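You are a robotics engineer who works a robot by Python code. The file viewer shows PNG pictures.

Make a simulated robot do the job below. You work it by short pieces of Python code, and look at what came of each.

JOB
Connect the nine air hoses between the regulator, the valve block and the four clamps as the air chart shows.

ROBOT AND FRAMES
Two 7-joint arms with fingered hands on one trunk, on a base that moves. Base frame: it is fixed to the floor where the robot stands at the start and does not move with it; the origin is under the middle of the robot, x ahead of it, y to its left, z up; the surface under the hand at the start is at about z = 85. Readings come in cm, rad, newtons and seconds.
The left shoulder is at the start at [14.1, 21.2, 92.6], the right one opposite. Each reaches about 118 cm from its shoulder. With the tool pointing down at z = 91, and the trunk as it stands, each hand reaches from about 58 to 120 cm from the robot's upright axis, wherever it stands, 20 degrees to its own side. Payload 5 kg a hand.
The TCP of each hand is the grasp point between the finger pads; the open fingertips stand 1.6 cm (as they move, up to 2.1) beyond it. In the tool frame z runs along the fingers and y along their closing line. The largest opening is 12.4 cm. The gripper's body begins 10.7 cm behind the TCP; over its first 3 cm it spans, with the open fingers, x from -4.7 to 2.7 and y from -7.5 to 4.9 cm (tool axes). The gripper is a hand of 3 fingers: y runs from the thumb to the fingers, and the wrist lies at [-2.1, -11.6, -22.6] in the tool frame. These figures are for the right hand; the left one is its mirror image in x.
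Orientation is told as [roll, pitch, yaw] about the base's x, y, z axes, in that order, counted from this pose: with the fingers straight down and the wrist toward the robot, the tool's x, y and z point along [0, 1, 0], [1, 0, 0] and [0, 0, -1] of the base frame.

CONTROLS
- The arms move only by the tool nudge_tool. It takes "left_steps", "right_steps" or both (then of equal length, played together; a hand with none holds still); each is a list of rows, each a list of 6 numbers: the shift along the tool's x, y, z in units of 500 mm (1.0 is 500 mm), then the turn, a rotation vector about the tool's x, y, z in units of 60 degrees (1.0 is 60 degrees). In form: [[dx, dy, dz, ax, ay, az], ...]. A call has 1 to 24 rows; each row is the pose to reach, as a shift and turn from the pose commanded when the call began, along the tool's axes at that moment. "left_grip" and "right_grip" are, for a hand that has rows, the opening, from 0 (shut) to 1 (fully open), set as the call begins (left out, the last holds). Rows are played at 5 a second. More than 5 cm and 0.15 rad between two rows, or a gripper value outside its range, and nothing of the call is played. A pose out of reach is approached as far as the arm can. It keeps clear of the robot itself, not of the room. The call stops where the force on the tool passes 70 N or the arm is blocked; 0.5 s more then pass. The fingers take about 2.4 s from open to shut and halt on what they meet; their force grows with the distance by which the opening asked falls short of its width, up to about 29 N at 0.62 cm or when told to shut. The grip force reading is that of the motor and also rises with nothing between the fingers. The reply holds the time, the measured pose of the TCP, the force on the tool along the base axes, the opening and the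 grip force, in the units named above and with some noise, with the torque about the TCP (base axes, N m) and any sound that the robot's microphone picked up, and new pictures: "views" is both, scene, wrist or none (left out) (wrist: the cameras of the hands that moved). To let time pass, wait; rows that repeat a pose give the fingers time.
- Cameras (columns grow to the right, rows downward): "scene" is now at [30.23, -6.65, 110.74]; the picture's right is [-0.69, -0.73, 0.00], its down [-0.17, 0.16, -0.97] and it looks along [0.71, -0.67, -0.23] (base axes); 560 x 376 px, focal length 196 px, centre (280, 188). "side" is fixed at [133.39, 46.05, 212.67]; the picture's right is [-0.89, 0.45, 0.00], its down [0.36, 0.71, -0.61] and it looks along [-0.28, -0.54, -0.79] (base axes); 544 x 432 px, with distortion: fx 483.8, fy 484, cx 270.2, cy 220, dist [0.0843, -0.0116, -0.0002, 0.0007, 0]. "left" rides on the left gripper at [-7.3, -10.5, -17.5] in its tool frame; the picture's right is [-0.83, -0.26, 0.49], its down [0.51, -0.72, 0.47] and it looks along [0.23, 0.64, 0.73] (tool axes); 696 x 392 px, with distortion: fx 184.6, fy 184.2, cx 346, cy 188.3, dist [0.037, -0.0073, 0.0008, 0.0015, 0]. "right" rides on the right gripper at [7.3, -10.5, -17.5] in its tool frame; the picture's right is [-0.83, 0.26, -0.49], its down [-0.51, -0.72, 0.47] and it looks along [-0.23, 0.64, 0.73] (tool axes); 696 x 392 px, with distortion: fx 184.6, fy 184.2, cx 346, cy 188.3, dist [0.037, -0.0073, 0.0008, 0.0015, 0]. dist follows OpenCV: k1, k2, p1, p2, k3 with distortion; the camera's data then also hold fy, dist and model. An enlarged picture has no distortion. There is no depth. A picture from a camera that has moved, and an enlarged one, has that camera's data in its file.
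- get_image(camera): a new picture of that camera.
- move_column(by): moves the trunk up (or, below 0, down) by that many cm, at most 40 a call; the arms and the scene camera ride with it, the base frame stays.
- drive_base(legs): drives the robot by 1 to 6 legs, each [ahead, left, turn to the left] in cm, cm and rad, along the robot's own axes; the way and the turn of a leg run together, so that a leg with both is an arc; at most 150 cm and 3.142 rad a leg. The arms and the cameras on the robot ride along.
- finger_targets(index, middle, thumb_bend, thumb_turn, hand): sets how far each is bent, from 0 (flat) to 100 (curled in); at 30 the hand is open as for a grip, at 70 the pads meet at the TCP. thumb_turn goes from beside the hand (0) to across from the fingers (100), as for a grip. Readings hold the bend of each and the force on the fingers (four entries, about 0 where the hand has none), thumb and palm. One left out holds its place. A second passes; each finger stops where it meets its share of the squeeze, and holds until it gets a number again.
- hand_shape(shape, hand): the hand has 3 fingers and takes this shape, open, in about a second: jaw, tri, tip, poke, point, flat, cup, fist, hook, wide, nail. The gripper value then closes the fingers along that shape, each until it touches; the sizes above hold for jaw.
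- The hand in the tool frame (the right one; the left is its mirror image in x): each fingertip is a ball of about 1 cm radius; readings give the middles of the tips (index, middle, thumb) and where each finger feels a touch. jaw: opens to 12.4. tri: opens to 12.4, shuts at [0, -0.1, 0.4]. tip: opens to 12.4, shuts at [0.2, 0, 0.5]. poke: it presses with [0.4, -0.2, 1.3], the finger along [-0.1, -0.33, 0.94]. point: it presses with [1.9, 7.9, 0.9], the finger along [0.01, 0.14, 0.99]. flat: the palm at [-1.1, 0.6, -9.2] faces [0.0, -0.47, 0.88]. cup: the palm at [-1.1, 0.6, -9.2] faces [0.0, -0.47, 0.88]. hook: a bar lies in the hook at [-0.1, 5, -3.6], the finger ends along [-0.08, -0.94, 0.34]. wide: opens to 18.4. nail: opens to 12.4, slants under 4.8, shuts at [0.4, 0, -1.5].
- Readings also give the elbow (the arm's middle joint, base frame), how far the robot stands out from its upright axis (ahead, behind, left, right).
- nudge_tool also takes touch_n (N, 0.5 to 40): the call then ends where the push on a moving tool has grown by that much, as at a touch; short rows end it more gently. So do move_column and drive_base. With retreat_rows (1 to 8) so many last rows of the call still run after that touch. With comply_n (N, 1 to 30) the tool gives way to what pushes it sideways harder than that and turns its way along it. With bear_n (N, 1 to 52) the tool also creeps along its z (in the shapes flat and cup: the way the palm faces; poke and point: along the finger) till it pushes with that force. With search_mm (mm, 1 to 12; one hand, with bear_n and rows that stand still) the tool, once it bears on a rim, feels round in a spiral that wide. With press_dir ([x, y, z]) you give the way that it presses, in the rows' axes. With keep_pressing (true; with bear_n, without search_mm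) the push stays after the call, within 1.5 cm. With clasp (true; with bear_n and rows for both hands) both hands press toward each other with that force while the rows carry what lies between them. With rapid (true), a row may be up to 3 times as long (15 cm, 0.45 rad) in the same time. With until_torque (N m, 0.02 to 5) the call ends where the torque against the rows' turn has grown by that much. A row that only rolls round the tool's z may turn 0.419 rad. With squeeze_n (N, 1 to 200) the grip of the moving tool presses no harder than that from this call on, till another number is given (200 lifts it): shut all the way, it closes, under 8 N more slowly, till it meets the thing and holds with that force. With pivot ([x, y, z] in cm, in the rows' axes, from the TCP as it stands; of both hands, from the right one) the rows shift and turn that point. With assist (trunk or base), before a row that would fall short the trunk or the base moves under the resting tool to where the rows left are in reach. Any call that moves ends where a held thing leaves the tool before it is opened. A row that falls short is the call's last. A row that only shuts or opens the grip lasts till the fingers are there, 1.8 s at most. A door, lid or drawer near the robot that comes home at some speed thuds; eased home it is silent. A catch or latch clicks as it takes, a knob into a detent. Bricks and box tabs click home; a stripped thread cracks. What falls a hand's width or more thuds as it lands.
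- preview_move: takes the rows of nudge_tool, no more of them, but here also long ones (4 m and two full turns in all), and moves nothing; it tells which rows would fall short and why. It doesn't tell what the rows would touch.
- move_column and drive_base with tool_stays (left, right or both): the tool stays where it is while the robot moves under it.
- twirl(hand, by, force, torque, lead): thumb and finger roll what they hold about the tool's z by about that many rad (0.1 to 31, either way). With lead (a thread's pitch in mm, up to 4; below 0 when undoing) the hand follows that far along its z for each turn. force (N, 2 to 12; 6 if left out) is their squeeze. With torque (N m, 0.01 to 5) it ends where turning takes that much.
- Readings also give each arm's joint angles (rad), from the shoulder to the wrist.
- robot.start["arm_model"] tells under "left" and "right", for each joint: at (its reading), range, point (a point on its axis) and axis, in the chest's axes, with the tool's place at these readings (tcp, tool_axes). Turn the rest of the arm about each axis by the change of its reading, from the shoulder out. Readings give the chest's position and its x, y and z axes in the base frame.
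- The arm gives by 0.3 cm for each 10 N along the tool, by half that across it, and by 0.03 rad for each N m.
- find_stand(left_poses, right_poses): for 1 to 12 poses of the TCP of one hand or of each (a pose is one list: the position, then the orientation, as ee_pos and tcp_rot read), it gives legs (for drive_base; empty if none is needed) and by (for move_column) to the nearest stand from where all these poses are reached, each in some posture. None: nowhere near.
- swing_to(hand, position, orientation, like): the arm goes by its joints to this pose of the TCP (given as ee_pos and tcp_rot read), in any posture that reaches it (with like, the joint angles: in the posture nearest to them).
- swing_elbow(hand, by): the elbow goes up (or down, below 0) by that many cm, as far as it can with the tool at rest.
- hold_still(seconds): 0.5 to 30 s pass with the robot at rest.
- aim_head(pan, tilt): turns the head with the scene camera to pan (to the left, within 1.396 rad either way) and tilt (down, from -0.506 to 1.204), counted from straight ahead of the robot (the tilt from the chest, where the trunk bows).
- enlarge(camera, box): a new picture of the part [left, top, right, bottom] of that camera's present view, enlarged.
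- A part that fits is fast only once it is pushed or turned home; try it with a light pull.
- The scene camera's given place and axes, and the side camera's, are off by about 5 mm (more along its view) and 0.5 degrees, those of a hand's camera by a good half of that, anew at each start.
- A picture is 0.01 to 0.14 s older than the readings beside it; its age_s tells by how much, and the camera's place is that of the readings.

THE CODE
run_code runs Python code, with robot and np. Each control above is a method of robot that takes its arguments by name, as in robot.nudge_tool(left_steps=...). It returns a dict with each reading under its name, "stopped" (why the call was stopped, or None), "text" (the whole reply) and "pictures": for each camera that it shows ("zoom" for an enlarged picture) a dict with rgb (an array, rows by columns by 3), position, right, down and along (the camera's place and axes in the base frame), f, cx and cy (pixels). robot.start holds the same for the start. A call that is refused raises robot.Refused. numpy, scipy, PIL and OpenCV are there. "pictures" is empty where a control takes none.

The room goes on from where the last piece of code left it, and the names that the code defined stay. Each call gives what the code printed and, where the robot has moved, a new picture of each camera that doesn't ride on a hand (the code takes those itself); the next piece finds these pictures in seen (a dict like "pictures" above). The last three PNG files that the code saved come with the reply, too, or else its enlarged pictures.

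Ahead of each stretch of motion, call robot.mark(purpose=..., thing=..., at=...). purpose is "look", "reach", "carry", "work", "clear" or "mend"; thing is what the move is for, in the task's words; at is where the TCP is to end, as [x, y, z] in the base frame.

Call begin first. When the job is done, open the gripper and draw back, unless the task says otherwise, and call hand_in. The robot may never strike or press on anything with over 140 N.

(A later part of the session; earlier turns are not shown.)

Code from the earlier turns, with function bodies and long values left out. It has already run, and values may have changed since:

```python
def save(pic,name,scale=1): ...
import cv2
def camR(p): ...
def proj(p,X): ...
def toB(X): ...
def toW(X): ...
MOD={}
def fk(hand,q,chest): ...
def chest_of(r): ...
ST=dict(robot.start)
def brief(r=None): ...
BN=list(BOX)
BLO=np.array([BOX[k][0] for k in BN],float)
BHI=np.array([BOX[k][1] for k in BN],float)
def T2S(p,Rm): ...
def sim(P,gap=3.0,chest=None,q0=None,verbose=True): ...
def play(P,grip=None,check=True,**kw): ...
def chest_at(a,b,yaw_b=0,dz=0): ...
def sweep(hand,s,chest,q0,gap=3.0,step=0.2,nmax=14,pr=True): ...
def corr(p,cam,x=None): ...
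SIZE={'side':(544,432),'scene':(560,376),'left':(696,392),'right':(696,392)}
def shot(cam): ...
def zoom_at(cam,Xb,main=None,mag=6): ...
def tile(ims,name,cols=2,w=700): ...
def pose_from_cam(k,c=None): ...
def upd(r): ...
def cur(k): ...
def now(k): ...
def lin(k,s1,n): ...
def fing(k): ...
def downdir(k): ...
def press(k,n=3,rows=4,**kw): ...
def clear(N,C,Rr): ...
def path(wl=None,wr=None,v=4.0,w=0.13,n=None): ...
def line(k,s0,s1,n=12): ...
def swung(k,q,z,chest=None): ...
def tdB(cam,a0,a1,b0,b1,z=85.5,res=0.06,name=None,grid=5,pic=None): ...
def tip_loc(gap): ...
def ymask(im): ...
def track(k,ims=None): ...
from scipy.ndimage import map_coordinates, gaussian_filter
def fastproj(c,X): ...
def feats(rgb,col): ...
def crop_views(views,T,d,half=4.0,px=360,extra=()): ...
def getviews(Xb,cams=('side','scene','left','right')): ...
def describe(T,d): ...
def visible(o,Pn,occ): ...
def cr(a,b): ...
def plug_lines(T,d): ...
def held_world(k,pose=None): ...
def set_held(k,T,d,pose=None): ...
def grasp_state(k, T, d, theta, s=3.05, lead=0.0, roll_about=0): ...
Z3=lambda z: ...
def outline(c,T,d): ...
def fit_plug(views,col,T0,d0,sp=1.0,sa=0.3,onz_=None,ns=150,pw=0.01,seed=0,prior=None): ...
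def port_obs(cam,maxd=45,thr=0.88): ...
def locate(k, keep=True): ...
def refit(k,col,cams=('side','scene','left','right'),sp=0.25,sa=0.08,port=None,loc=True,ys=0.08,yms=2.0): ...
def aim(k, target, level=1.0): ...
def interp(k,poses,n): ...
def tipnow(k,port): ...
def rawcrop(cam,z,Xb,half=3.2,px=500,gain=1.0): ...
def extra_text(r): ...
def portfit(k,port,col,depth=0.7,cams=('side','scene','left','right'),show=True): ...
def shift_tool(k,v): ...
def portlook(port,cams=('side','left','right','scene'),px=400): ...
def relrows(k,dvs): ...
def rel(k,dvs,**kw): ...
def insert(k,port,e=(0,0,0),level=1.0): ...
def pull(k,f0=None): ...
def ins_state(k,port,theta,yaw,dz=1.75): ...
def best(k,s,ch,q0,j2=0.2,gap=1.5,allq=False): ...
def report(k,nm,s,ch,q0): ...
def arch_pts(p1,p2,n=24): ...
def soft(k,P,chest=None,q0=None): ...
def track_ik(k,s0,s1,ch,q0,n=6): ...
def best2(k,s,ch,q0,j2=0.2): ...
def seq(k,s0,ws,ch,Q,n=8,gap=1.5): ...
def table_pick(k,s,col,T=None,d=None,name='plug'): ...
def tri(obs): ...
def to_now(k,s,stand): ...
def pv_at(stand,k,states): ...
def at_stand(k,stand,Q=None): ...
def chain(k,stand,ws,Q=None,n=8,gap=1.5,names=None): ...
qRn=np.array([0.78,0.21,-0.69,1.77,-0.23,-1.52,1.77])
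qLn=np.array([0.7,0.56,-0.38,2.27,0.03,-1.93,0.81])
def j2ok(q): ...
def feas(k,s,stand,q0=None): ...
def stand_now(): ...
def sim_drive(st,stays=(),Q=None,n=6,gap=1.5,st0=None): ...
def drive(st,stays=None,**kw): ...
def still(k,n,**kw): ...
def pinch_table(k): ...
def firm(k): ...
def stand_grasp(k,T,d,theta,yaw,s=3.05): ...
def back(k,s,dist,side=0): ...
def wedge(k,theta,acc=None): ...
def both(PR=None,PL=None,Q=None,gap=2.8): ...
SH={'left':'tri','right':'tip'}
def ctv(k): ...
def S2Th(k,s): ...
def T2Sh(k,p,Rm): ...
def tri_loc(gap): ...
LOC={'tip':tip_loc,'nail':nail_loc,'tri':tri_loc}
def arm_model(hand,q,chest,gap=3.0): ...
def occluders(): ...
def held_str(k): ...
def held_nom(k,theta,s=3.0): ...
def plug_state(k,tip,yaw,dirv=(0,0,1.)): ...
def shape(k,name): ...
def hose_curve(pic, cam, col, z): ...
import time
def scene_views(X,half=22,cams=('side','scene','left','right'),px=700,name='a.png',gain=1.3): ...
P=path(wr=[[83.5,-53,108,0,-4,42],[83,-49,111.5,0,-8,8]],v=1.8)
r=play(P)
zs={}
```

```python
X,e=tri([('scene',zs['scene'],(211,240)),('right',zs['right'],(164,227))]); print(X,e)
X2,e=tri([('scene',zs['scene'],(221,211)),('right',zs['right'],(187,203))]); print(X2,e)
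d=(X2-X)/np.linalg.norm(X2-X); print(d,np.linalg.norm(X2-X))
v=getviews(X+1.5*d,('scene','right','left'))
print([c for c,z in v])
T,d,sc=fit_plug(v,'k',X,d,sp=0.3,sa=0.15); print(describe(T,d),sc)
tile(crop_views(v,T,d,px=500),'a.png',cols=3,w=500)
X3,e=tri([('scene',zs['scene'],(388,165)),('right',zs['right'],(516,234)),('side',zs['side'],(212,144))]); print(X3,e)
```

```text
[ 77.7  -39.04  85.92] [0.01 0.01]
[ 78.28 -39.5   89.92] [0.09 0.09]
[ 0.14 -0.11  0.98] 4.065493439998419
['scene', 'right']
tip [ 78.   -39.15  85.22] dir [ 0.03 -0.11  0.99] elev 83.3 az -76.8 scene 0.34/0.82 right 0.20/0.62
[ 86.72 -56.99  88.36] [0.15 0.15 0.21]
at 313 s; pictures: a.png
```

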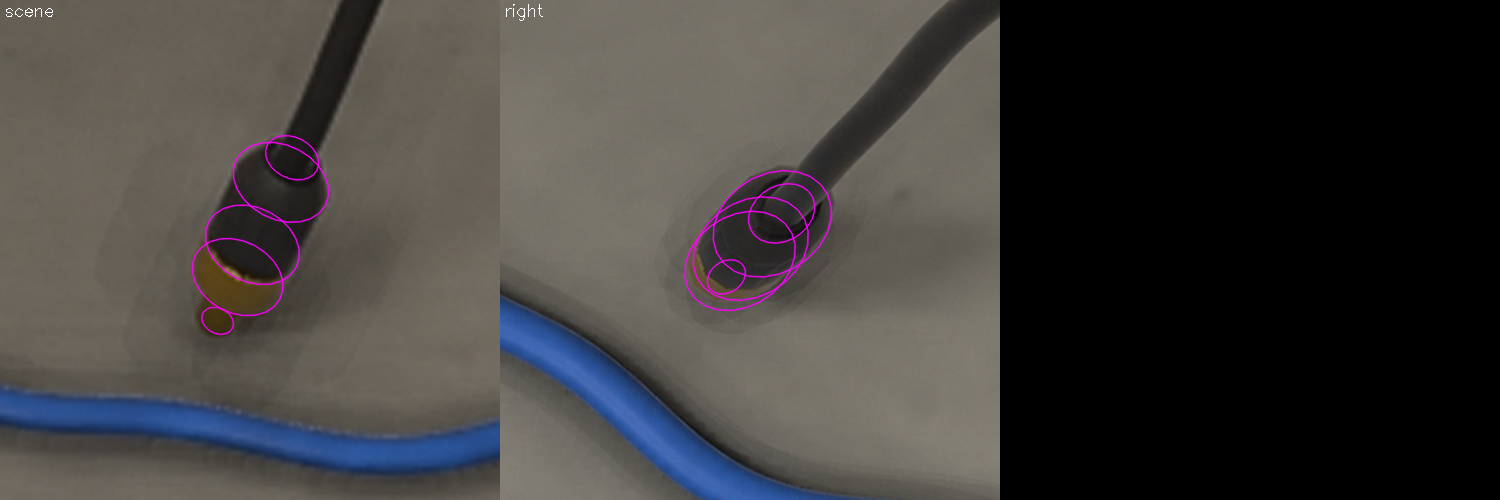

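```python
for k in ('left','right'):
    print(k,[np.round(toB(x),1) for x in fk(k,np.array(ST[k+'_joint angles']),chest_of(ST))[2]])
print(BN); print(np.c_[BLO,BHI]); brief()
```

```text
left [array([ 20.7, -16. , 134.1]), array([ 19.8,  -7.6, 134.1]), array([ 25.5,   0.1, 123.5]), array([42.1, 17.2, 99.7]), array([ 51.6,   9.9, 108. ]), array([ 64.9,  -7.3, 128.8]), array([ 69.9,  -6.8, 126.5])]
right [array([ 23.4, -41.4, 134.1]), array([ 24.3, -49.7, 134.1]), array([ 29.9, -55.4, 122.1]), array([ 46.3, -68.1,  95.6]), array([ 55.8, -64. , 105.9]), array([ 69.2, -53.5, 130.6]), array([ 73. , -52.9, 126.8])]
['table', 'plate', 'valve', 'sol', 'reg', 'wallR', 'wallB', 'chartbase', 'blkA', 'postA', 'rodA', 'armA', 'blkB', 'postB', 'rodB', 'armB', 'blkC', 'postC', 'rodC', 'armC', 'blkD', 'postD', 'rodD', 'armD']
[[  60.    -87.5    80.    137.     52.     85.  ]
 [  92.05  -54.7    85.    104.45   27.5    85.9 ]
 [  93.35  -29.     85.    102.95   -6.6    91.1 ]
 [ 102.95  -28.     85.    105.65  -12.2    90.6 ]
 [  93.45   18.5    85.    101.65   24.4    91.2 ]
 [-100.   -120.      0.    200.    -95.3   250.  ]
 [ 138.   -120.      0.    160.    200.    250.  ]
 [  65.      0.2    85.     84.6    42.     85.6 ]
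 [  93.45    8.55   85.    102.95   14.35   91.1 ]
 [ 102.95    9.1    85.    107.15   13.7    92.  ]
 [ 104.25   10.75   92.    105.75   12.25   95.3 ]
 [ 103.95    6.6    95.    106.05   12.2    96.4 ]
 [  93.45   -1.45   85.    102.95    4.35   91.1 ]
 [ 102.95   -0.9    85.    107.15    3.7    92.  ]
 [ 104.25    0.75   92.    105.75    2.25   95.3 ]
 [ 103.95   -3.4    95.    106.05    2.2    96.4 ]
 [  93.45  -39.96   85.    102.95  -34.16   91.1 ]
 [ 102.95  -39.41   85.    107.15  -34.81   92.  ]
 [ 104.25  -37.76   92.    105.75  -36.26   95.3 ]
 [ 103.95  -41.91   95.    106.05  -36.31   96.4 ]
 [  93.45  -51.     85.    102.95  -45.2    91.1 ]
 [ 102.95  -50.45   85.    107.15  -45.85   92.  ]
 [ 104.25  -48.8    92.    105.75  -47.3    95.3 ]
 [ 103.95  -52.95   95.    106.05  -47.35   96.4 ]]
t 303.5 stopped None base [9.38, -33.08, -0.194] chest [10.76, -33.52, 134.61] bow 15.2
  left tcpB [ 85.96  -7.71 114.58] F [-0.5, 0.7, -0.1] gap 3.17 grip 0.0 elbowB [41.97 17.   99.94] q [ 0.81  0.52 -0.46  2.27  0.12 -1.51  0.74]
  right tcpB [ 83.47 -49.23 109.98] F [0.1, 0.0, -0.3] gap 0.0 grip 5.0 elbowB [ 46.29 -68.02  95.45] q [ 0.66  0.45 -0.03  2.28  0.43 -1.81  0.29]
at 313 s; pictures: none, as the robot has not moved
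```

```python
t0=time.time()
for stand in [(27,-49,-12),(30,-50,-20),(33,-55,-10),(33,-48,-25)]:
    for yaw in (100,115,130,145):
        s=ins_state('left','OUT',82,yaw,dz=2.15)
        print(stand,yaw,feas('left',s,stand))
print(time.time()-t0); print(ST['text'][-900:])
```

```text
(27, -49, -12) 100 el[ 61 -12  98] ch-5 l0.34 q[ 0.8  0.4 -1.7  1.1]
(27, -49, -12) 115 el[ 63 -12 100] ch-3 l0.23 q[ 0.8  0.5 -1.8  1.3]
(27, -49, -12) 130 el[ 66 -12 102] ch-1 l0.13 q[ 0.9  0.5 -1.9  1.5]
(27, -49, -12) 145 el[ 61   8 119] ch-1 l0.02 q[ 1.   1.1 -2.   2.5]
(30, -50, -20) 100 el[ 64 -14  96] ch-4 l0.34 q[ 0.6  0.5 -1.7  1. ]
(30, -50, -20) 115 el[ 65 -13  97] ch-2 l0.22 q[ 0.6  0.5 -1.8  1.2]
(30, -50, -20) 130 el[ 58   8 112] ch-5 l0.01 q[ 0.3  1.1 -2.   2.2]
(30, -50, -20) 145 el[ 61   9 119] ch-0 l0.02 q[ 0.4  1.2 -2.   2.5]
(33, -55, -10) 100 el[ 64 -17  97] ch-3 l0.39 q[ 0.7  0.4 -1.6  1. ]
(33, -55, -10) 115 el[ 66 -16  99] ch-2 l0.28 q[ 0.8  0.5 -1.7  1.2]
(33, -55, -10) 130 el[ 68 -14 101] ch-0 l0.15 q[ 0.8  0.5 -1.9  1.5]
(33, -55, -10) 145 el[ 62   4 117] ch-2 l0.02 q[ 0.8  1.1 -2.   2.4]
(33, -48, -25) 100 el[ 65 -14  94] ch-3 l0.29 q[ 0.5  0.4 -1.7  1. ]
(33, -48, -25) 115 el[ 67 -13  95] ch-1 l0.18 q[ 0.5  0.5 -1.8  1.2]
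(33, -48, -25) 130 el[ 60  15 128] ch2 l0.20 q[ 2.4  1.8 -1.7  2.6]
(33, -48, -25) 145 el[ 63  14 129] ch4 l0.02 q[ 2.5  1.7 -1.8  2.7]
2.872877597808838
.271, 0.122, -1.511, 0.744]
left_elbow: [45.11, 3.94, 99.94]
right_ee_pos: [65.35, -71.55, 109.98]
right_tcp_rot: [-0.002, -0.142, -0.157]
right_wrist_force: [0.1, 0.0, -0.3]
right_torque: [0.01, 0.03, -0.03]
right_finger_gap: 0.0
right_grip_force: 5.0
right_shape: nail
right_bend: [75.0, 99.0, 53.0, 100.0]
right_finger forces: [0.1, 0.0, 0.0, 0.1, 0.0, 0.1]
right_fingertips: [[0.61, 0.76, -1.4], [-1.27, -0.4, -6.85], [0.21, -1.18, -1.5]]
right_joint angles: [0.66, 0.449, -0.028, 2.278, 0.435, -1.808, 0.295]
right_elbow: [24.3, -78.61, 95.45]
right joints allow a turn about the tool's z of: [0.524, -4.014]
trunk travel left (down, up): [-52.5, 3.8]
robot x, y, heading: [9.38, -33.08, -0.194]
stands out: [74.2, 26.0, 52.4, 50.2]
chest position: [10.76, -33.52, 134.61]
chest axes: [[0.9476, -0.1828, -0.2618], [0.1894, 0.9819, 0.0001], [0.2571, -0.0497, 0.9651]]
head pan, tilt: [0.0, 0.798]
at 313 s; pictures: none, as the robot has not moved
```

```python
def swivel(k,q,ch):
    pts=fk(k,q,ch)[2]; sh,el,wr=pts[1],pts[3],pts[5]; u=(wr-sh)/np.linalg.norm(wr-sh); dn=np.array([0,0,-1.]); dn-=(dn@u)*u; dn/=np.linalg.norm(dn)
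    lf=np.cross(dn,u)*-1; lf*=np.sign(np.cross([0,0,1.],u)@lf); e=el-sh
    return np.degrees(np.arctan2((e@lf)*(1 if k=='left' else -1),e@dn))
def scan(k,s,stand,dz=0,q0=None,gap=1.5):
    ch=chest_at(*stand,dz=dz); q0=(qRn if k=='right' else qLn) if q0 is None else q0
    q,e=track_ik(k,T2S(*fk(k,q0,ch)[:2]),s,ch,q0); rng=MOD[k]['rng']; out=[]
    for q in sweep(k,s,ch,q,pr=False,step=0.15,nmax=18):
        c=clear(*arm_model(k,q,ch,gap)); out.append((swivel(k,q,ch),c[1][0],np.minimum(q-rng[:,0],rng[:,1]-q).min(),q,c[1][1]))
    return sorted(out,key=lambda x:x[0])
def scan_str(o,sw=(-20,-10,0,10,20,30,45,60,90)):
    if not o: return 'none'
    A=np.array([[x[0],x[1],x[2],x[3][1]] for x in o]); t=''
    for a in sw:
        t+=' %3d:'%a+(('%3.0f/%.2f/%4.1f'%tuple(np.interp(a,A[:,0],A[:,j]) for j in(1,2,3))) if A[0,0]-3<=a<=A[-1,0]+3 else '      -      ')
    return t
print('now swivel',[round(swivel(k,np.array(ST[k+'_joint angles']),chest_of(ST))) for k in('left','right')])
t0=time.time()
for stand in [(33,-20,15),(33,-10,15),(33,-20,30),(33,-10,30),(33,-28,20)]:
    for yaw in (70,90,110,130):
        print('R',stand,yaw,scan_str(scan('right',ins_state('right','OUT',82,yaw,dz=2.15),stand),sw=(0,10,20,30,45,60,90)))
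for stand in [(33,-55,-10),(33,-62,0),(33,-62,10),(33,-55,10)]:
    for yaw in (90,110,130):
        print('L',stand,yaw,scan_str(scan('left',ins_state('left','OUT',82,yaw,dz=2.15),stand),sw=(-45,-30,-20,-10,0,10,90)))
print(time.time()-t0)
```

```text
now swivel [38, 24]
R (33, -20, 15) 70    0: -1/0.13/-0.3  10:  1/0.22/-0.2  20:  3/0.31/-0.1  30:  4/0.39/-0.0  45:  6/0.49/ 0.1  60:  8/0.56/ 0.2  90:  8/0.60/ 0.2
R (33, -20, 15) 90    0:  2/0.11/-0.3  10:  3/0.20/-0.2  20:  5/0.28/-0.1  30:  6/0.35/-0.1  45:  8/0.44/ 0.0  60: 10/0.51/ 0.1  90: 11/0.55/ 0.1
R (33, -20, 15) 110    0:  3/0.08/-0.3  10:  5/0.15/-0.2  20:  6/0.22/-0.2  30:  8/0.28/-0.1  45:  9/0.35/-0.0  60: 11/0.41/ 0.0  90: 13/0.44/ 0.0
R (33, -20, 15) 130    0:  0/0.04/-0.4  10:  2/0.08/-0.3  20:  4/0.13/-0.3  30:  6/0.17/-0.2  45:  8/0.22/-0.2  60: 10/0.25/-0.2  90: 13/0.27/-0.1
R (33, -10, 15) 70    0: -1/0.23/-0.2  10:  1/0.34/-0.1  20:  2/0.44/ 0.0  30:  4/0.53/ 0.1  45:  6/0.66/ 0.3  60:  8/0.75/ 0.4  90:  8/0.81/ 0.4
R (33, -10, 15) 90    0:  1/0.22/-0.2  10:  3/0.32/-0.1  20:  4/0.41/ 0.0  30:  6/0.50/ 0.1  45:  8/0.62/ 0.2  60: 10/0.70/ 0.3  90: 11/0.76/ 0.4
R (33, -10, 15) 110    0:  1/0.15/-0.2  10:  4/0.22/-0.1  20:  6/0.30/-0.0  30:  8/0.39/ 0.0  45:  9/0.54/ 0.1  60: 11/0.62/ 0.2  90: 14/0.68/ 0.3
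R (33, -10, 15) 130    0: -1/0.02/-0.2  10:  2/0.08/-0.2  20:  4/0.16/-0.1  30:  6/0.23/-0.0  45:  9/0.36/ 0.1  60: 12/0.49/ 0.1  90: 15/0.56/ 0.2
R (33, -20, 30) 70    0:  1/0.30/-0.1  10:  2/0.41/ 0.0  20:  4/0.52/ 0.1  30:  5/0.62/ 0.2  45:  7/0.76/ 0.4  60:  8/0.86/ 0.5  90:  8/0.92/ 0.5
R (33, -20, 30) 90    0:  3/0.31/-0.1  10:  4/0.41/ 0.0  20:  6/0.49/ 0.1  30:  8/0.58/ 0.2  45: 10/0.72/ 0.3  60: 11/0.82/ 0.4  90: 11/0.90/ 0.5
R (33, -20, 30) 110    0:  4/0.22/-0.1  10:  7/0.29/-0.0  20:  8/0.37/ 0.1  30:  9/0.45/ 0.2  45: 11/0.60/ 0.3  60: 13/0.74/ 0.4  90: 16/0.82/ 0.4
R (33, -20, 30) 130    0:  2/0.09/-0.1  10:  5/0.15/-0.0  20:  7/0.22/ 0.0  30:  9/0.30/ 0.1  45: 12/0.42/ 0.2  60: 14/0.55/ 0.3  90: 16/0.71/ 0.3
R (33, -10, 30) 70    0:  0/0.33/-0.0  10:  2/0.40/ 0.1  20:  3/0.48/ 0.2  30:  5/0.57/ 0.3  45:  7/0.72/ 0.5  60:  8/0.82/ 0.6  90:  8/0.82/ 0.7
R (33, -10, 30) 90    0:  2/0.21/-0.0  10:  4/0.29/ 0.1  20:  6/0.39/ 0.2  30:  7/0.49/ 0.3  45:  9/0.66/ 0.5  60: 11/0.84/ 0.6  90: 11/0.94/ 0.7
R (33, -10, 30) 110    0:  0/0.08/-0.0  10:  4/0.16/ 0.1  20:  8/0.26/ 0.2  30:  9/0.36/ 0.3  45: 11/0.53/ 0.4  60: 13/0.70/ 0.5  90: 16/0.91/ 0.6
R (33, -10, 30) 130    0:      -        10:      -        20:  5/0.10/ 0.2  30:  9/0.20/ 0.2  45: 12/0.35/ 0.4  60: 14/0.51/ 0.5  90: 17/0.77/ 0.5
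R (33, -28, 20) 70    0: -0/0.10/-0.3  10:  2/0.19/-0.2  20:  3/0.27/-0.1  30:  5/0.34/-0.1  45:  7/0.43/ 0.0  60:  8/0.50/ 0.1  90:  8/0.54/ 0.1
R (33, -28, 20) 90    0:  2/0.10/-0.3  10:  4/0.17/-0.2  20:  5/0.24/-0.2  30:  7/0.30/-0.1  45:  9/0.38/-0.0  60: 10/0.44/ 0.0  90: 11/0.47/ 0.1
R (33, -28, 20) 110    0:  4/0.07/-0.3  10:  6/0.12/-0.3  20:  7/0.17/-0.2  30:  8/0.22/-0.2  45:  9/0.27/-0.1  60: 11/0.31/-0.1  90: 13/0.34/-0.1
R (33, -28, 20) 130 none
L (33, -55, -10) 90  -45:  1/0.56/ 0.2 -30: -1/0.63/ 0.2 -20: -2/0.57/ 0.3 -10: -3/0.50/ 0.4   0: -5/0.44/ 0.4  10: -7/0.40/ 0.5  90: -2/0.62/ 1.4
L (33, -55, -10) 110  -45:  4/0.57/ 0.2 -30:  2/0.56/ 0.2 -20:  1/0.47/ 0.3 -10: -1/0.38/ 0.4   0: -2/0.31/ 0.5  10: -4/0.26/ 0.5  90: -1/0.42/ 1.4
L (33, -55, -10) 130  -45:  7/0.56/ 0.2 -30:  5/0.41/ 0.3 -20:  3/0.32/ 0.3 -10:  2/0.24/ 0.4   0:  0/0.16/ 0.5  10: -1/0.10/ 0.6  90: -0/0.25/ 1.3
L (33, -62, 0) 90  -45:  0/0.57/ 0.2 -30: -2/0.64/ 0.2 -20: -3/0.66/ 0.3 -10: -4/0.60/ 0.4   0: -6/0.55/ 0.5  10: -8/0.52/ 0.5  90: -1/0.73/ 1.3
L (33, -62, 0) 110  -45:  3/0.58/ 0.2 -30:  2/0.63/ 0.3 -20:  0/0.56/ 0.3 -10: -2/0.49/ 0.4   0: -3/0.43/ 0.5  10: -5/0.38/ 0.5  90: -1/0.52/ 1.2
L (33, -62, 0) 130  -45:  5/0.60/ 0.2 -30:  3/0.49/ 0.3 -20:  2/0.41/ 0.4 -10:  1/0.35/ 0.4   0: -1/0.29/ 0.5  10: -2/0.25/ 0.6  90: -0/0.36/ 1.1
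L (33, -62, 10) 90  -45: -1/0.45/ 0.0 -30: -3/0.53/ 0.1 -20: -4/0.60/ 0.2 -10: -5/0.63/ 0.3   0: -6/0.59/ 0.4  10: -8/0.55/ 0.4  90: -1/0.75/ 1.0
L (33, -62, 10) 110  -45:  2/0.46/ 0.1 -30:  0/0.54/ 0.1 -20: -1/0.58/ 0.2 -10: -3/0.52/ 0.3   0: -4/0.46/ 0.4  10: -6/0.42/ 0.4  90: -1/0.55/ 0.9
L (33, -62, 10) 130  -45:  4/0.53/ 0.1 -30:  2/0.50/ 0.2 -20:  1/0.44/ 0.2 -10: -0/0.39/ 0.3   0: -1/0.34/ 0.4  10: -2/0.30/ 0.4  90:  0/0.40/ 0.8
L (33, -55, 10) 90  -45: -1/0.32/-0.1 -30: -3/0.42/ 0.0 -20: -4/0.50/ 0.1 -10: -5/0.54/ 0.2   0: -7/0.49/ 0.3  10: -8/0.45/ 0.4  90: -1/0.64/ 1.1
L (33, -55, 10) 110  -45:  2/0.33/-0.1 -30:  0/0.42/ 0.0 -20: -1/0.49/ 0.1 -10: -3/0.42/ 0.2   0: -4/0.36/ 0.3  10: -5/0.30/ 0.4  90: -1/0.44/ 1.0
L (33, -55, 10) 130  -45:  4/0.38/-0.0 -30:  2/0.42/ 0.1 -20:  1/0.34/ 0.1 -10: -1/0.27/ 0.2   0: -2/0.21/ 0.3  10: -3/0.16/ 0.4  90: -0/0.29/ 0.8
5.382094144821167
at 313 s; pictures: none, as the robot has not moved
```

```python
t0=time.time()
for stand in [(18.7,-29,6),(20,-45,0),(20,-55,0),(25,-45,25),(25,-55,25),(28,-42,45),(28,-50,45),(30,-42,60)]:
    for yaw in (30,60,90):
        print('L IN',stand,yaw,scan_str(scan('left',ins_state('left','IN',85,yaw,dz=2.15),stand),sw=(0,10,20,30,45)))
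for stand in [(30,-42,45),(33,-35,45),(33,-42,60),(33,-28,40)]:
    for yaw in (70,100):
        print('R OUT',stand,yaw,scan_str(scan('right',ins_state('right','OUT',85,yaw,dz=2.15),stand),sw=(0,10,20,30,45,60)))
print(time.time()-t0)
```

```text
L IN (18.7, -29, 6) 30    0:  3/0.32/-0.1  10:  1/0.43/ 0.0  20: -0/0.42/ 0.1  30: -2/0.42/ 0.3  45: -3/0.45/ 0.4
L IN (18.7, -29, 6) 60    0:  7/0.25/-0.1  10:  5/0.23/-0.0  20:  3/0.18/ 0.1  30:  1/0.16/ 0.2  45: -1/0.16/ 0.3
L IN (18.7, -29, 6) 90    0:      -        10:      -        20:      -        30:      -        45:      -      
L IN (20, -45, 0) 30    0:  6/0.46/ 0.1  10:  4/0.46/ 0.2  20:  3/0.46/ 0.3  30:  1/0.48/ 0.5  45: -0/0.54/ 0.6
L IN (20, -45, 0) 60    0: 10/0.34/ 0.1  10:  8/0.29/ 0.2  20:  6/0.25/ 0.3  30:  4/0.24/ 0.4  45:  2/0.25/ 0.6
L IN (20, -45, 0) 90    0: 13/0.13/ 0.0  10: 11/0.06/ 0.1  20:      -        30:      -        45:      -      
L IN (20, -55, 0) 30    0:  6/0.51/ 0.2  10:  6/0.52/ 0.3  20:  5/0.53/ 0.4  30:  3/0.56/ 0.5  45:  2/0.63/ 0.7
L IN (20, -55, 0) 60    0: 12/0.41/ 0.1  10: 10/0.37/ 0.2  20:  9/0.35/ 0.4  30:  7/0.34/ 0.5  45:  5/0.35/ 0.7
L IN (20, -55, 0) 90    0: 15/0.21/ 0.1  10: 14/0.15/ 0.2  20: 11/0.11/ 0.3  30:  9/0.08/ 0.4  45:  7/0.08/ 0.6
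L IN (25, -45, 25) 30    0:  6/0.27/-0.1  10:  5/0.38/-0.0  20:  3/0.49/ 0.1  30:  2/0.54/ 0.2  45:  0/0.59/ 0.3
L IN (25, -45, 25) 60    0: 11/0.21/-0.2  10:  9/0.32/-0.1  20:  7/0.31/ 0.0  30:  5/0.30/ 0.1  45:  3/0.31/ 0.2
L IN (25, -45, 25) 90    0: 13/0.14/-0.3  10: 12/0.12/-0.2  20: 10/0.08/-0.1  30:  8/0.05/ 0.0  45:  5/0.05/ 0.1
L IN (25, -55, 25) 30    0:  6/0.34/-0.1  10:  6/0.45/ 0.0  20:  5/0.56/ 0.2  30:  4/0.61/ 0.3  45:  3/0.68/ 0.4
L IN (25, -55, 25) 60    0: 12/0.28/-0.1  10: 11/0.39/-0.0  20:  9/0.40/ 0.1  30:  8/0.40/ 0.2  45:  6/0.41/ 0.3
L IN (25, -55, 25) 90    0: 15/0.23/-0.2  10: 14/0.21/-0.1  20: 12/0.17/ 0.0  30: 10/0.15/ 0.1  45:  8/0.15/ 0.2
L IN (28, -42, 45) 30    0:  6/0.05/-0.3  10:  5/0.15/-0.3  20:  4/0.23/-0.2  30:  2/0.31/-0.1  45:  1/0.40/ 0.0
L IN (28, -42, 45) 60    0:      -        10:  9/0.08/-0.3  20:  7/0.15/-0.2  30:  6/0.22/-0.2  45:  4/0.30/-0.1
L IN (28, -42, 45) 90    0:      -        10:      -        20: 10/0.04/-0.4  30:  9/0.10/-0.3  45:  6/0.12/-0.2
L IN (28, -50, 45) 30    0:  6/0.10/-0.3  10:  6/0.19/-0.2  20:  5/0.28/-0.1  30:  4/0.36/-0.0  45:  3/0.46/ 0.1
L IN (28, -50, 45) 60    0: 12/0.04/-0.4  10: 11/0.12/-0.3  20:  9/0.21/-0.2  30:  8/0.28/-0.1  45:  6/0.37/-0.0
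L IN (28, -50, 45) 90    0:      -        10: 13/0.04/-0.4  20: 12/0.10/-0.3  30: 10/0.16/-0.2  45:  9/0.20/-0.2
L IN (30, -42, 60) 30    0:      -        10:      -        20:  5/0.06/-0.3  30:  4/0.11/-0.3  45:  2/0.18/-0.2
L IN (30, -42, 60) 60    0:      -        10:      -        20:      -        30:  7/0.03/-0.4  45:  6/0.09/-0.3
L IN (30, -42, 60) 90 none
R OUT (30, -42, 45) 70    0:  1/0.32/-0.1  10:  2/0.40/ 0.0  20:  4/0.48/ 0.1  30:  5/0.56/ 0.2  45:  7/0.65/ 0.3  60:  7/0.73/ 0.3
R OUT (30, -42, 45) 100    0:  4/0.35/-0.1  10:  5/0.41/ 0.0  20:  7/0.46/ 0.1  30:  8/0.52/ 0.1  45:  9/0.59/ 0.2  60: 11/0.64/ 0.2
R OUT (33, -35, 45) 70    0:  1/0.35/-0.0  10:  3/0.46/ 0.1  20:  4/0.56/ 0.2  30:  6/0.65/ 0.3  45:  7/0.78/ 0.4  60:  7/0.88/ 0.5
R OUT (33, -35, 45) 100    0:  4/0.38/-0.0  10:  6/0.47/ 0.1  20:  8/0.55/ 0.2  30:  9/0.64/ 0.2  45: 11/0.75/ 0.3  60: 12/0.83/ 0.4
R OUT (33, -42, 60) 70    0:  2/0.49/ 0.1  10:  3/0.59/ 0.2  20:  5/0.66/ 0.3  30:  6/0.71/ 0.4  45:  7/0.82/ 0.5  60:  7/0.94/ 0.7
R OUT (33, -42, 60) 100    0:  5/0.46/ 0.1  10:  7/0.51/ 0.2  20:  8/0.58/ 0.3  30: 10/0.65/ 0.4  45: 12/0.78/ 0.5  60: 12/0.92/ 0.6
R OUT (33, -28, 40) 70    0:  1/0.34/-0.1  10:  2/0.45/ 0.1  20:  4/0.56/ 0.2  30:  5/0.66/ 0.3  45:  7/0.79/ 0.4  60:  7/0.91/ 0.5
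R OUT (33, -28, 40) 100    0:  4/0.36/-0.0  10:  6/0.42/ 0.1  20:  7/0.50/ 0.2  30:  9/0.58/ 0.2  45: 11/0.72/ 0.4  60: 12/0.86/ 0.5
4.706293344497681
at 313 s; pictures: none, as the robot has not moved
```

```python
def wide_views(X,half=18,cams=('side','scene','left','right')):
    out=[]
    for cam in cams:
        main=shot(cam); c=corr(main,cam); d=(toW(X)-c['position'])@c['along']
        if d<5: continue
        W_,H_=SIZE[cam]; mag=float(np.clip(H_/(2*half*c['f']/d),1.3,6)); z=zoom_at(cam,np.array(X,float),main,mag=mag)
        if z is not None: out.append((cam,z))
    return out
def trace(views,col,P0,d0,n=46,K=250,end=None,occ=True):
    V=[]; oc=occluders()
    for cam,z in views:
        c=corr(z,cam); c['_R']=camR(c); pxcm=c['f']/np.linalg.norm(toW(P0)-c['position']); F=feats(z['rgb'],col)[1]
        F=cv2.GaussianBlur(F,(0,0),max(0.7,0.22*pxcm))-0.6*cv2.GaussianBlur(F,(0,0),max(2,1.0*pxcm)); V.append((c,F))
    ph=np.arange(8)*np.pi/4; ang_=np.r_[0,[0.1]*8,[0.24]*8]; az=np.r_[0,ph,ph+np.pi/8]
    B=np.array(P0,float)[None,None]; D=np.array(d0,float)[None]; S=np.zeros(1)
    for i in range(n):
        e1=np.cross(D,[0.83,0.13,0.54]); e1/=np.linalg.norm(e1,axis=1)[:,None]; e2=np.cross(D,e1)
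        Dn=(np.cos(ang_)[None,:,None]*D[:,None]+np.sin(ang_)[None,:,None]*(np.cos(az)[None,:,None]*e1[:,None]+np.sin(az)[None,:,None]*e2[:,None])).reshape(-1,3)
        idx=np.repeat(np.arange(len(D)),17); X=B[idx,-1]+Dn; Xw=toW(X); sc=S[idx]-np.tile(ang_**2,len(D))*2.0-5*(X[:,2]<85.2)
        for c,F in V:
            uv=(fastproj(c,Xw)-0.5).T[::-1]; f=map_coordinates(F,uv,order=1,cval=0.15)
            if occ: vis=visible(c['position'],Xw,oc); f=np.where(vis,f,0.25)
            sc+=f
        if end is not None: sc-=3*np.maximum(0,np.linalg.norm(X-end,axis=1)-(n-1-i)*0.98-0.7)
        o=np.argsort(-sc); key=np.c_[np.round(X[o]/0.2),np.round(Dn[o]/0.15)].astype(int); _,u=np.unique(key,axis=0,return_index=True); o=o[np.sort(u)[:K]]
        B=np.concatenate([B[idx[o]],X[o][:,None]],1); D=Dn[o]; S=sc[o]
    return B[0]
def show_trace(views,C,name='a.png',px=800,gain=1.3,extra=()):
    ims=[]
    for cam,z in views:
        im=np.ascontiguousarray(np.clip(cv2.resize(np.asarray(z['rgb']),None,fx=2,fy=2,interpolation=cv2.INTER_CUBIC)*gain,0,255).astype(np.uint8))
        for Cx in [C]+list(extra):
            for q in proj(corr(z,cam),toW(Cx)): cv2.circle(im,(int(q[0]*2),int(q[1]*2)),2,(255,0,255),-1)
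        ims.append(im)
    tile(ims,name,cols=2,w=px)
TL,dL=T.copy(),d.copy(); TL=TL+dL*(85.0-TL[2])/dL[2]
vw=wide_views([81,-44,98],16); C=trace(vw,'k',TL+4.5*dL,dL,n=24); print(np.round(C[::2],1)); show_trace(vw,C)
```

```text
[[ 78.1 -39.6  89.5]
 [ 78.3 -39.9  91.4]
 [ 78.7 -40.2  93.4]
 [ 79.  -40.4  95.3]
 [ 79.2 -40.7  97.3]
 [ 79.4 -41.1  99.3]
 [ 79.8 -41.7 101.1]
 [ 80.3 -42.5 102.9]
 [ 80.9 -43.5 104.5]
 [ 81.2 -44.3 106.3]
 [ 81.6 -45.3 108. ]
 [ 82.1 -46.7 109.3]
 [ 82.8 -48.3 110.3]]
at 313 s; pictures: a.png
```

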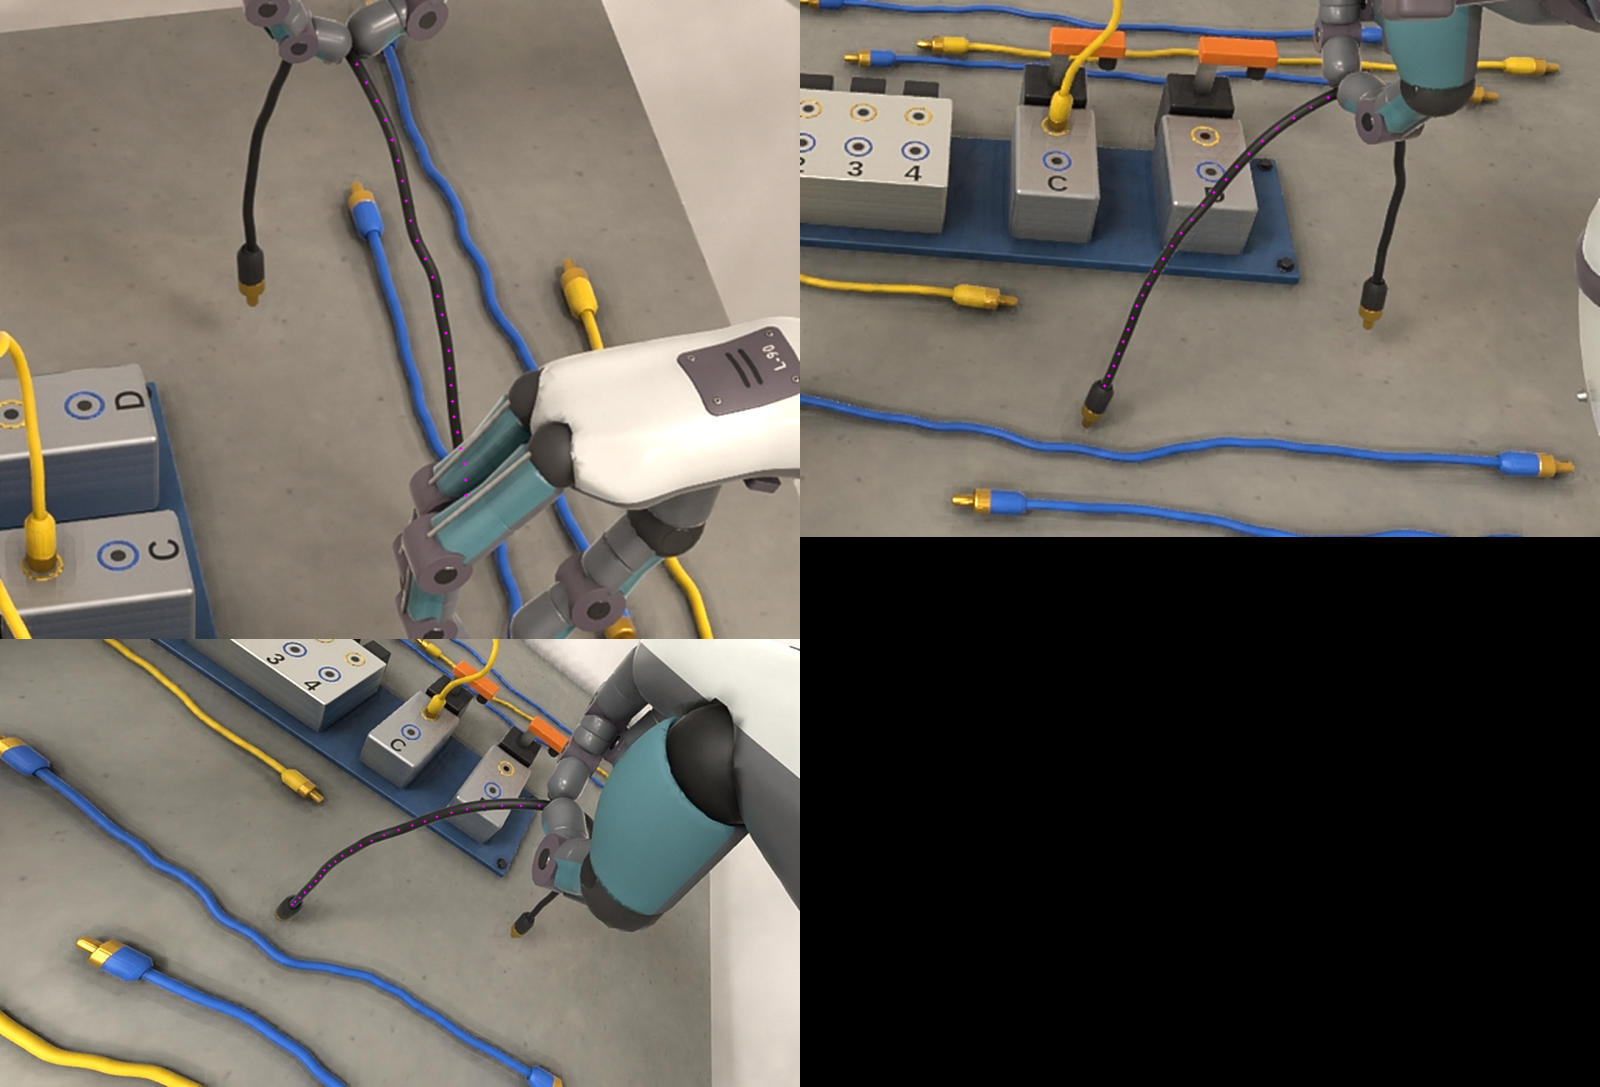

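```python
def hand_vs(k,s,C,gap=3.2):
    p,Rm=S2Th(k,np.array(s,float)); sx=1 if k=='right' else -1; w=(99,)
    for nm,c,r in LOC[SH[k]](gap):
        X=toB(p+Rm@np.array([sx*c[0],c[1],c[2]])); w=min(w,(round(float(np.linalg.norm(C-X,axis=1).min()-r-0.3),1),nm))
    return w
for th in (72,78,84):
    for yaw in (-10,5,20):
        g=stand_grasp('left',TL,dL,th,yaw,s=3.2); print(th,yaw,np.round(g,1),hand_vs('left',g,C[2:]),hand_vs('left',back('left',g,4,1.5),C[1:]),hand_vs('left',back('left',g,10,4),C))
g=stand_grasp('left',TL,dL,78,10,s=3.2)
P=path(wl=[[82,-26,106,-4,-10,10],back('left',g,4,1.5),g]); sim(P,gap={'left':3.2,'right':0.5}); soft('left',P)
```

```text
72 -10 [ 78.1 -39.5  88.2 -11.9   2.6  -9.7] (0.9, 'palm1') (1.4, 'tip') (4.7, 'tip')
72 5 [ 78.1 -39.5  88.2 -11.4   0.9   5.1] (1.1, 'palm1') (1.4, 'tip') (4.9, 'tip')
72 20 [ 78.1 -39.5  88.2 -11.4  -0.8  19.9] (1.3, 'palm1') (1.5, 'tip') (5.1, 'tip')
78 -10 [ 78.1 -39.5  88.2  -5.9   2.6  -9.7] (-0.2, 'palm1') (1.1, 'tip') (3.8, 'tip')
78 5 [ 78.1 -39.5  88.2  -5.4   0.9   5.1] (0.1, 'palm1') (1.2, 'tip') (4.0, 'tip')
78 20 [ 78.1 -39.5  88.2  -5.4  -0.8  19.9] (0.3, 'palm1') (1.3, 'tip') (4.2, 'tip')
84 -10 [ 78.1 -39.5  88.2   0.1   2.6  -9.7] (-1.2, 'palm1') (1.0, 'tip') (2.9, 'tip')
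84 5 [ 78.1 -39.5  88.2   0.6   0.9   5.1] (-0.9, 'palm1') (1.0, 'tip') (3.1, 'tip')
84 20 [ 78.1 -39.5  88.2   0.6  -0.8  19.9] (-0.7, 'palm1') (1.1, 'tip') (3.3, 'tip')
 sim left N 13 | near 2.1 mtip table 12 | chart 8.7 tIP 0 | ikerr 0.00 lim 0.14 q [ 0.71  0.06 -0.92  1.9  -0.1  -1.7   1.01] elbow [42.35 -4.95 91.84]
 arms apart 4.1 cam cam 6
  arches left 13.3 PIP 1y-Cy 4
at 313 s; pictures: none, as the robot has not moved
```

```python
P=path(wl=[[82,-22,104,-5,-10,10],back('left',g,3.5,1.5)]); sim(P,gap={'left':3.2,'right':0.5})
robot.mark(purpose='reach',thing='left plug of the black hose',at=S2Th('left',g)[0].tolist())
r=play(P); brief()
v=getviews(TL+1.5*dL); print([c for c,z in v])
T,d,sc=fit_plug(v,'k',TL,dL,sp=0.3,sa=0.1); print(describe(T,d),sc)
tile(crop_views(v,T,d,px=500,half=6),'a.png',cols=2,w=600); print(now('left'))
```

```text
sim left N 11 | near 5.4 mtip table 10 | chart 8.4 tIP 0 | ikerr 0.00 lim 0.20 q [ 0.73  0.07 -0.88  1.96 -0.07 -1.77  0.97] elbow [43.07 -4.3  92.28]
 arms apart 5.6 cam fa14 10
t 315.6 stopped None base [9.38, -33.07, -0.194] chest [10.78, -33.48, 134.63] bow 15.2
  left tcpB [ 77.88 -37.57  91.99] F [0.0, -0.5, -0.3] gap 3.18 grip 0.1 elbowB [45.81 -1.49 94.5 ] q [ 0.81  0.13 -0.96  1.96  0.01 -1.77  1.08]
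  right tcpB [ 83.46 -49.21 109.97] F [0.2, 0.3, -0.4] gap 0.0 grip 5.2 elbowB [ 46.41 -67.97  95.6 ] q [ 0.66  0.45 -0.03  2.28  0.44 -1.81  0.29]
['side', 'scene', 'left', 'right']
tip [ 78.13 -39.2   84.88] dir [ 0.03 -0.09  1.  ] elev 84.6 az -70.9 side 0.18/0.62 scene 0.08/0.22 left 0.02/0.69 right 0.25/0.62
[ 78.15 -37.56  91.57  -5.33   0.29  10.36]
at 317 s; pictures: scene, side, a.png
```

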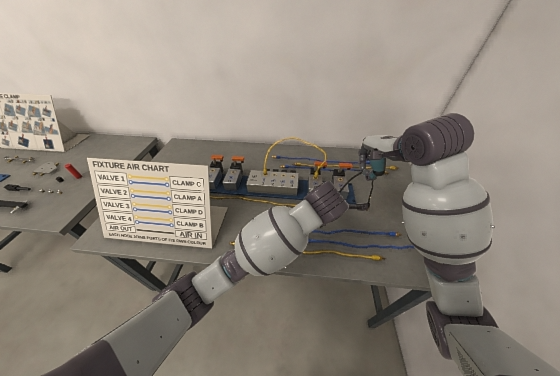

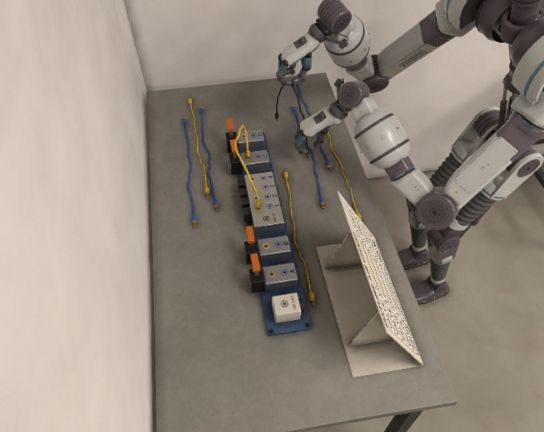

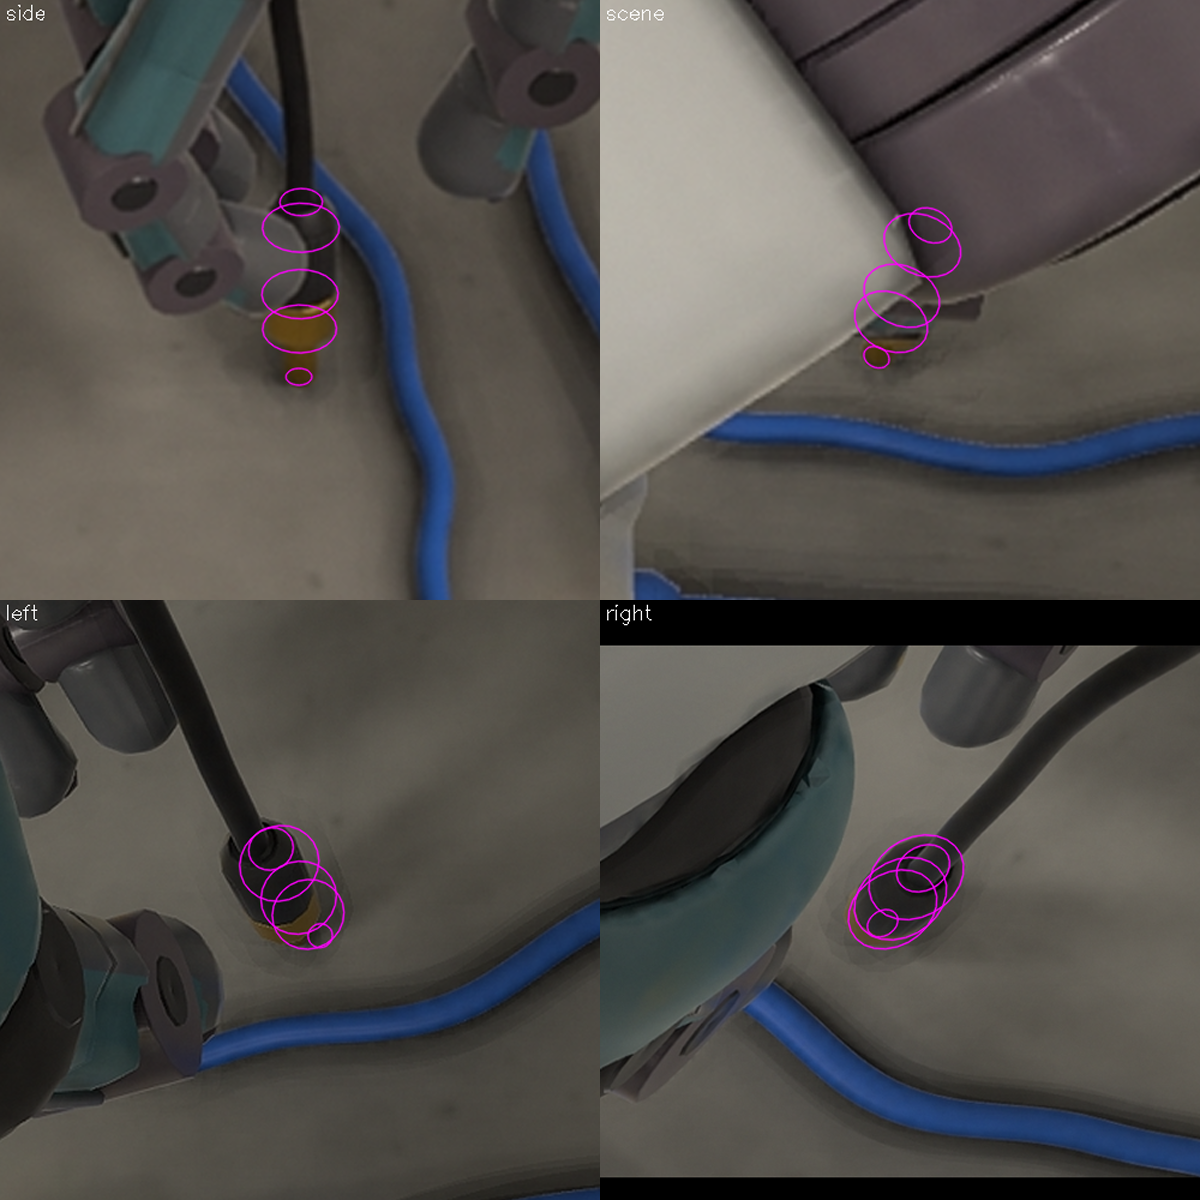

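```python
pose,dx=locate('left',keep=False)
pose2,dx2=locate('right',keep=False)
for i in range(2):
    v=getviews(TL+1.5*dL,('left',))
    T1,d1,sc=fit_plug(v,'k',TL+np.array([0,0.3,0]),dL,sp=0.3,sa=0.05,prior=lambda T,d:((T[2]-85)/0.03)**2); print(describe(T1,d1),sc)
tile(crop_views(v,T1,d1,px=500,half=6)+[shot('left')['rgb']],'a.png',cols=2,w=800)
```

```text
left ports ['Db'] shift [-0.13 -0.29 -0.15] | vs cmd [ 0.16 -0.11  0.17]
right ports ['Db', 'Cb'] shift [-0.01 -0.01 -0.02] | vs cmd [-0.07  0.06  0.01]
tip [ 78.34 -38.7   85.  ] dir [ 0.01 -0.14  0.99] elev 82.2 az -85.2 left 0.40/0.69
tip [ 78.35 -38.71  85.  ] dir [ 0.   -0.14  0.99] elev 82.2 az -88.3 left 0.39/0.69
at 317 s; pictures: a.png
```

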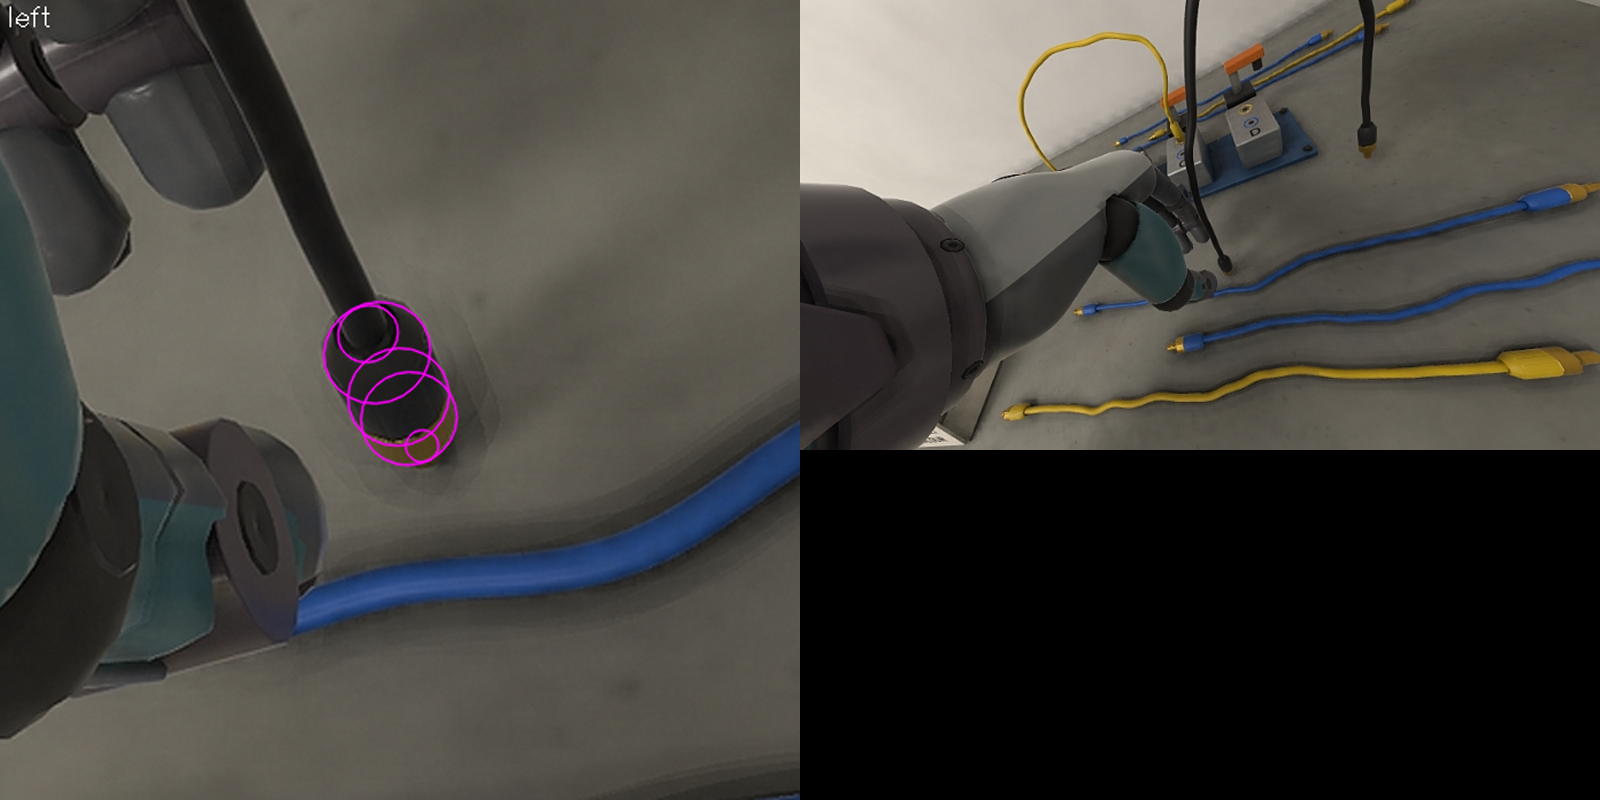

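```python
Tt=np.array([78.17,-39.08,85.0]); dL=np.array([0.02,-0.11,0.99]); dL/=np.linalg.norm(dL)
g=stand_grasp('left',Tt-np.array([0.16,-0.11,0.12]),dL,78,10,s=3.2); print(g)
P=path(wl=[g],v=1.3); sim(P,gap={'left':3.2,'right':0.5})
robot.mark(purpose='reach',thing='left plug of the black hose',at=S2Th('left',g)[0].tolist())
r=play(P); fing('left')
def look_plug(X,cams=('side','scene','left','right'),half=4,px=500,gain=1.5,name='a.png'):
    ims=[]
    for cam,z in getviews(np.array(X,float),cams):
        im=np.ascontiguousarray(rawcrop(cam,z,np.array(X,float),half=half,px=px,gain=gain)); cv2.putText(im,cam,(4,16),0,0.55,(255,255,255),1); ims.append(im)
    if name: tile(ims,name,cols=min(3,len(ims)),w=px)
    return ims
look_plug(Tt+3*dL,cams=('side','left','right'));
```

```text
[ 78.07 -39.32  88.06  -5.56   0.03  10.  ]
 sim left N 4 | near 1.9 mtip table 3 | chart 12.7 el2 0 | ikerr 0.00 lim 0.25 q [ 0.78  0.12 -1.    1.9  -0.03 -1.7   1.11] elbow [44.73 -2.04 93.51]
 arms apart 5.7 cam fa14 0
left S [ 78.35 -39.26  88.06  -5.44   0.17  10.24] gap 3.18 grip 0.1 tips [-1.22, 2.48, 0.49] [-0.02, -2.58, 0.33] ff 0.1 0.1 touch None F [0.1, 0.4, 0.1]
at 319 s; pictures: scene, side, a.png
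```

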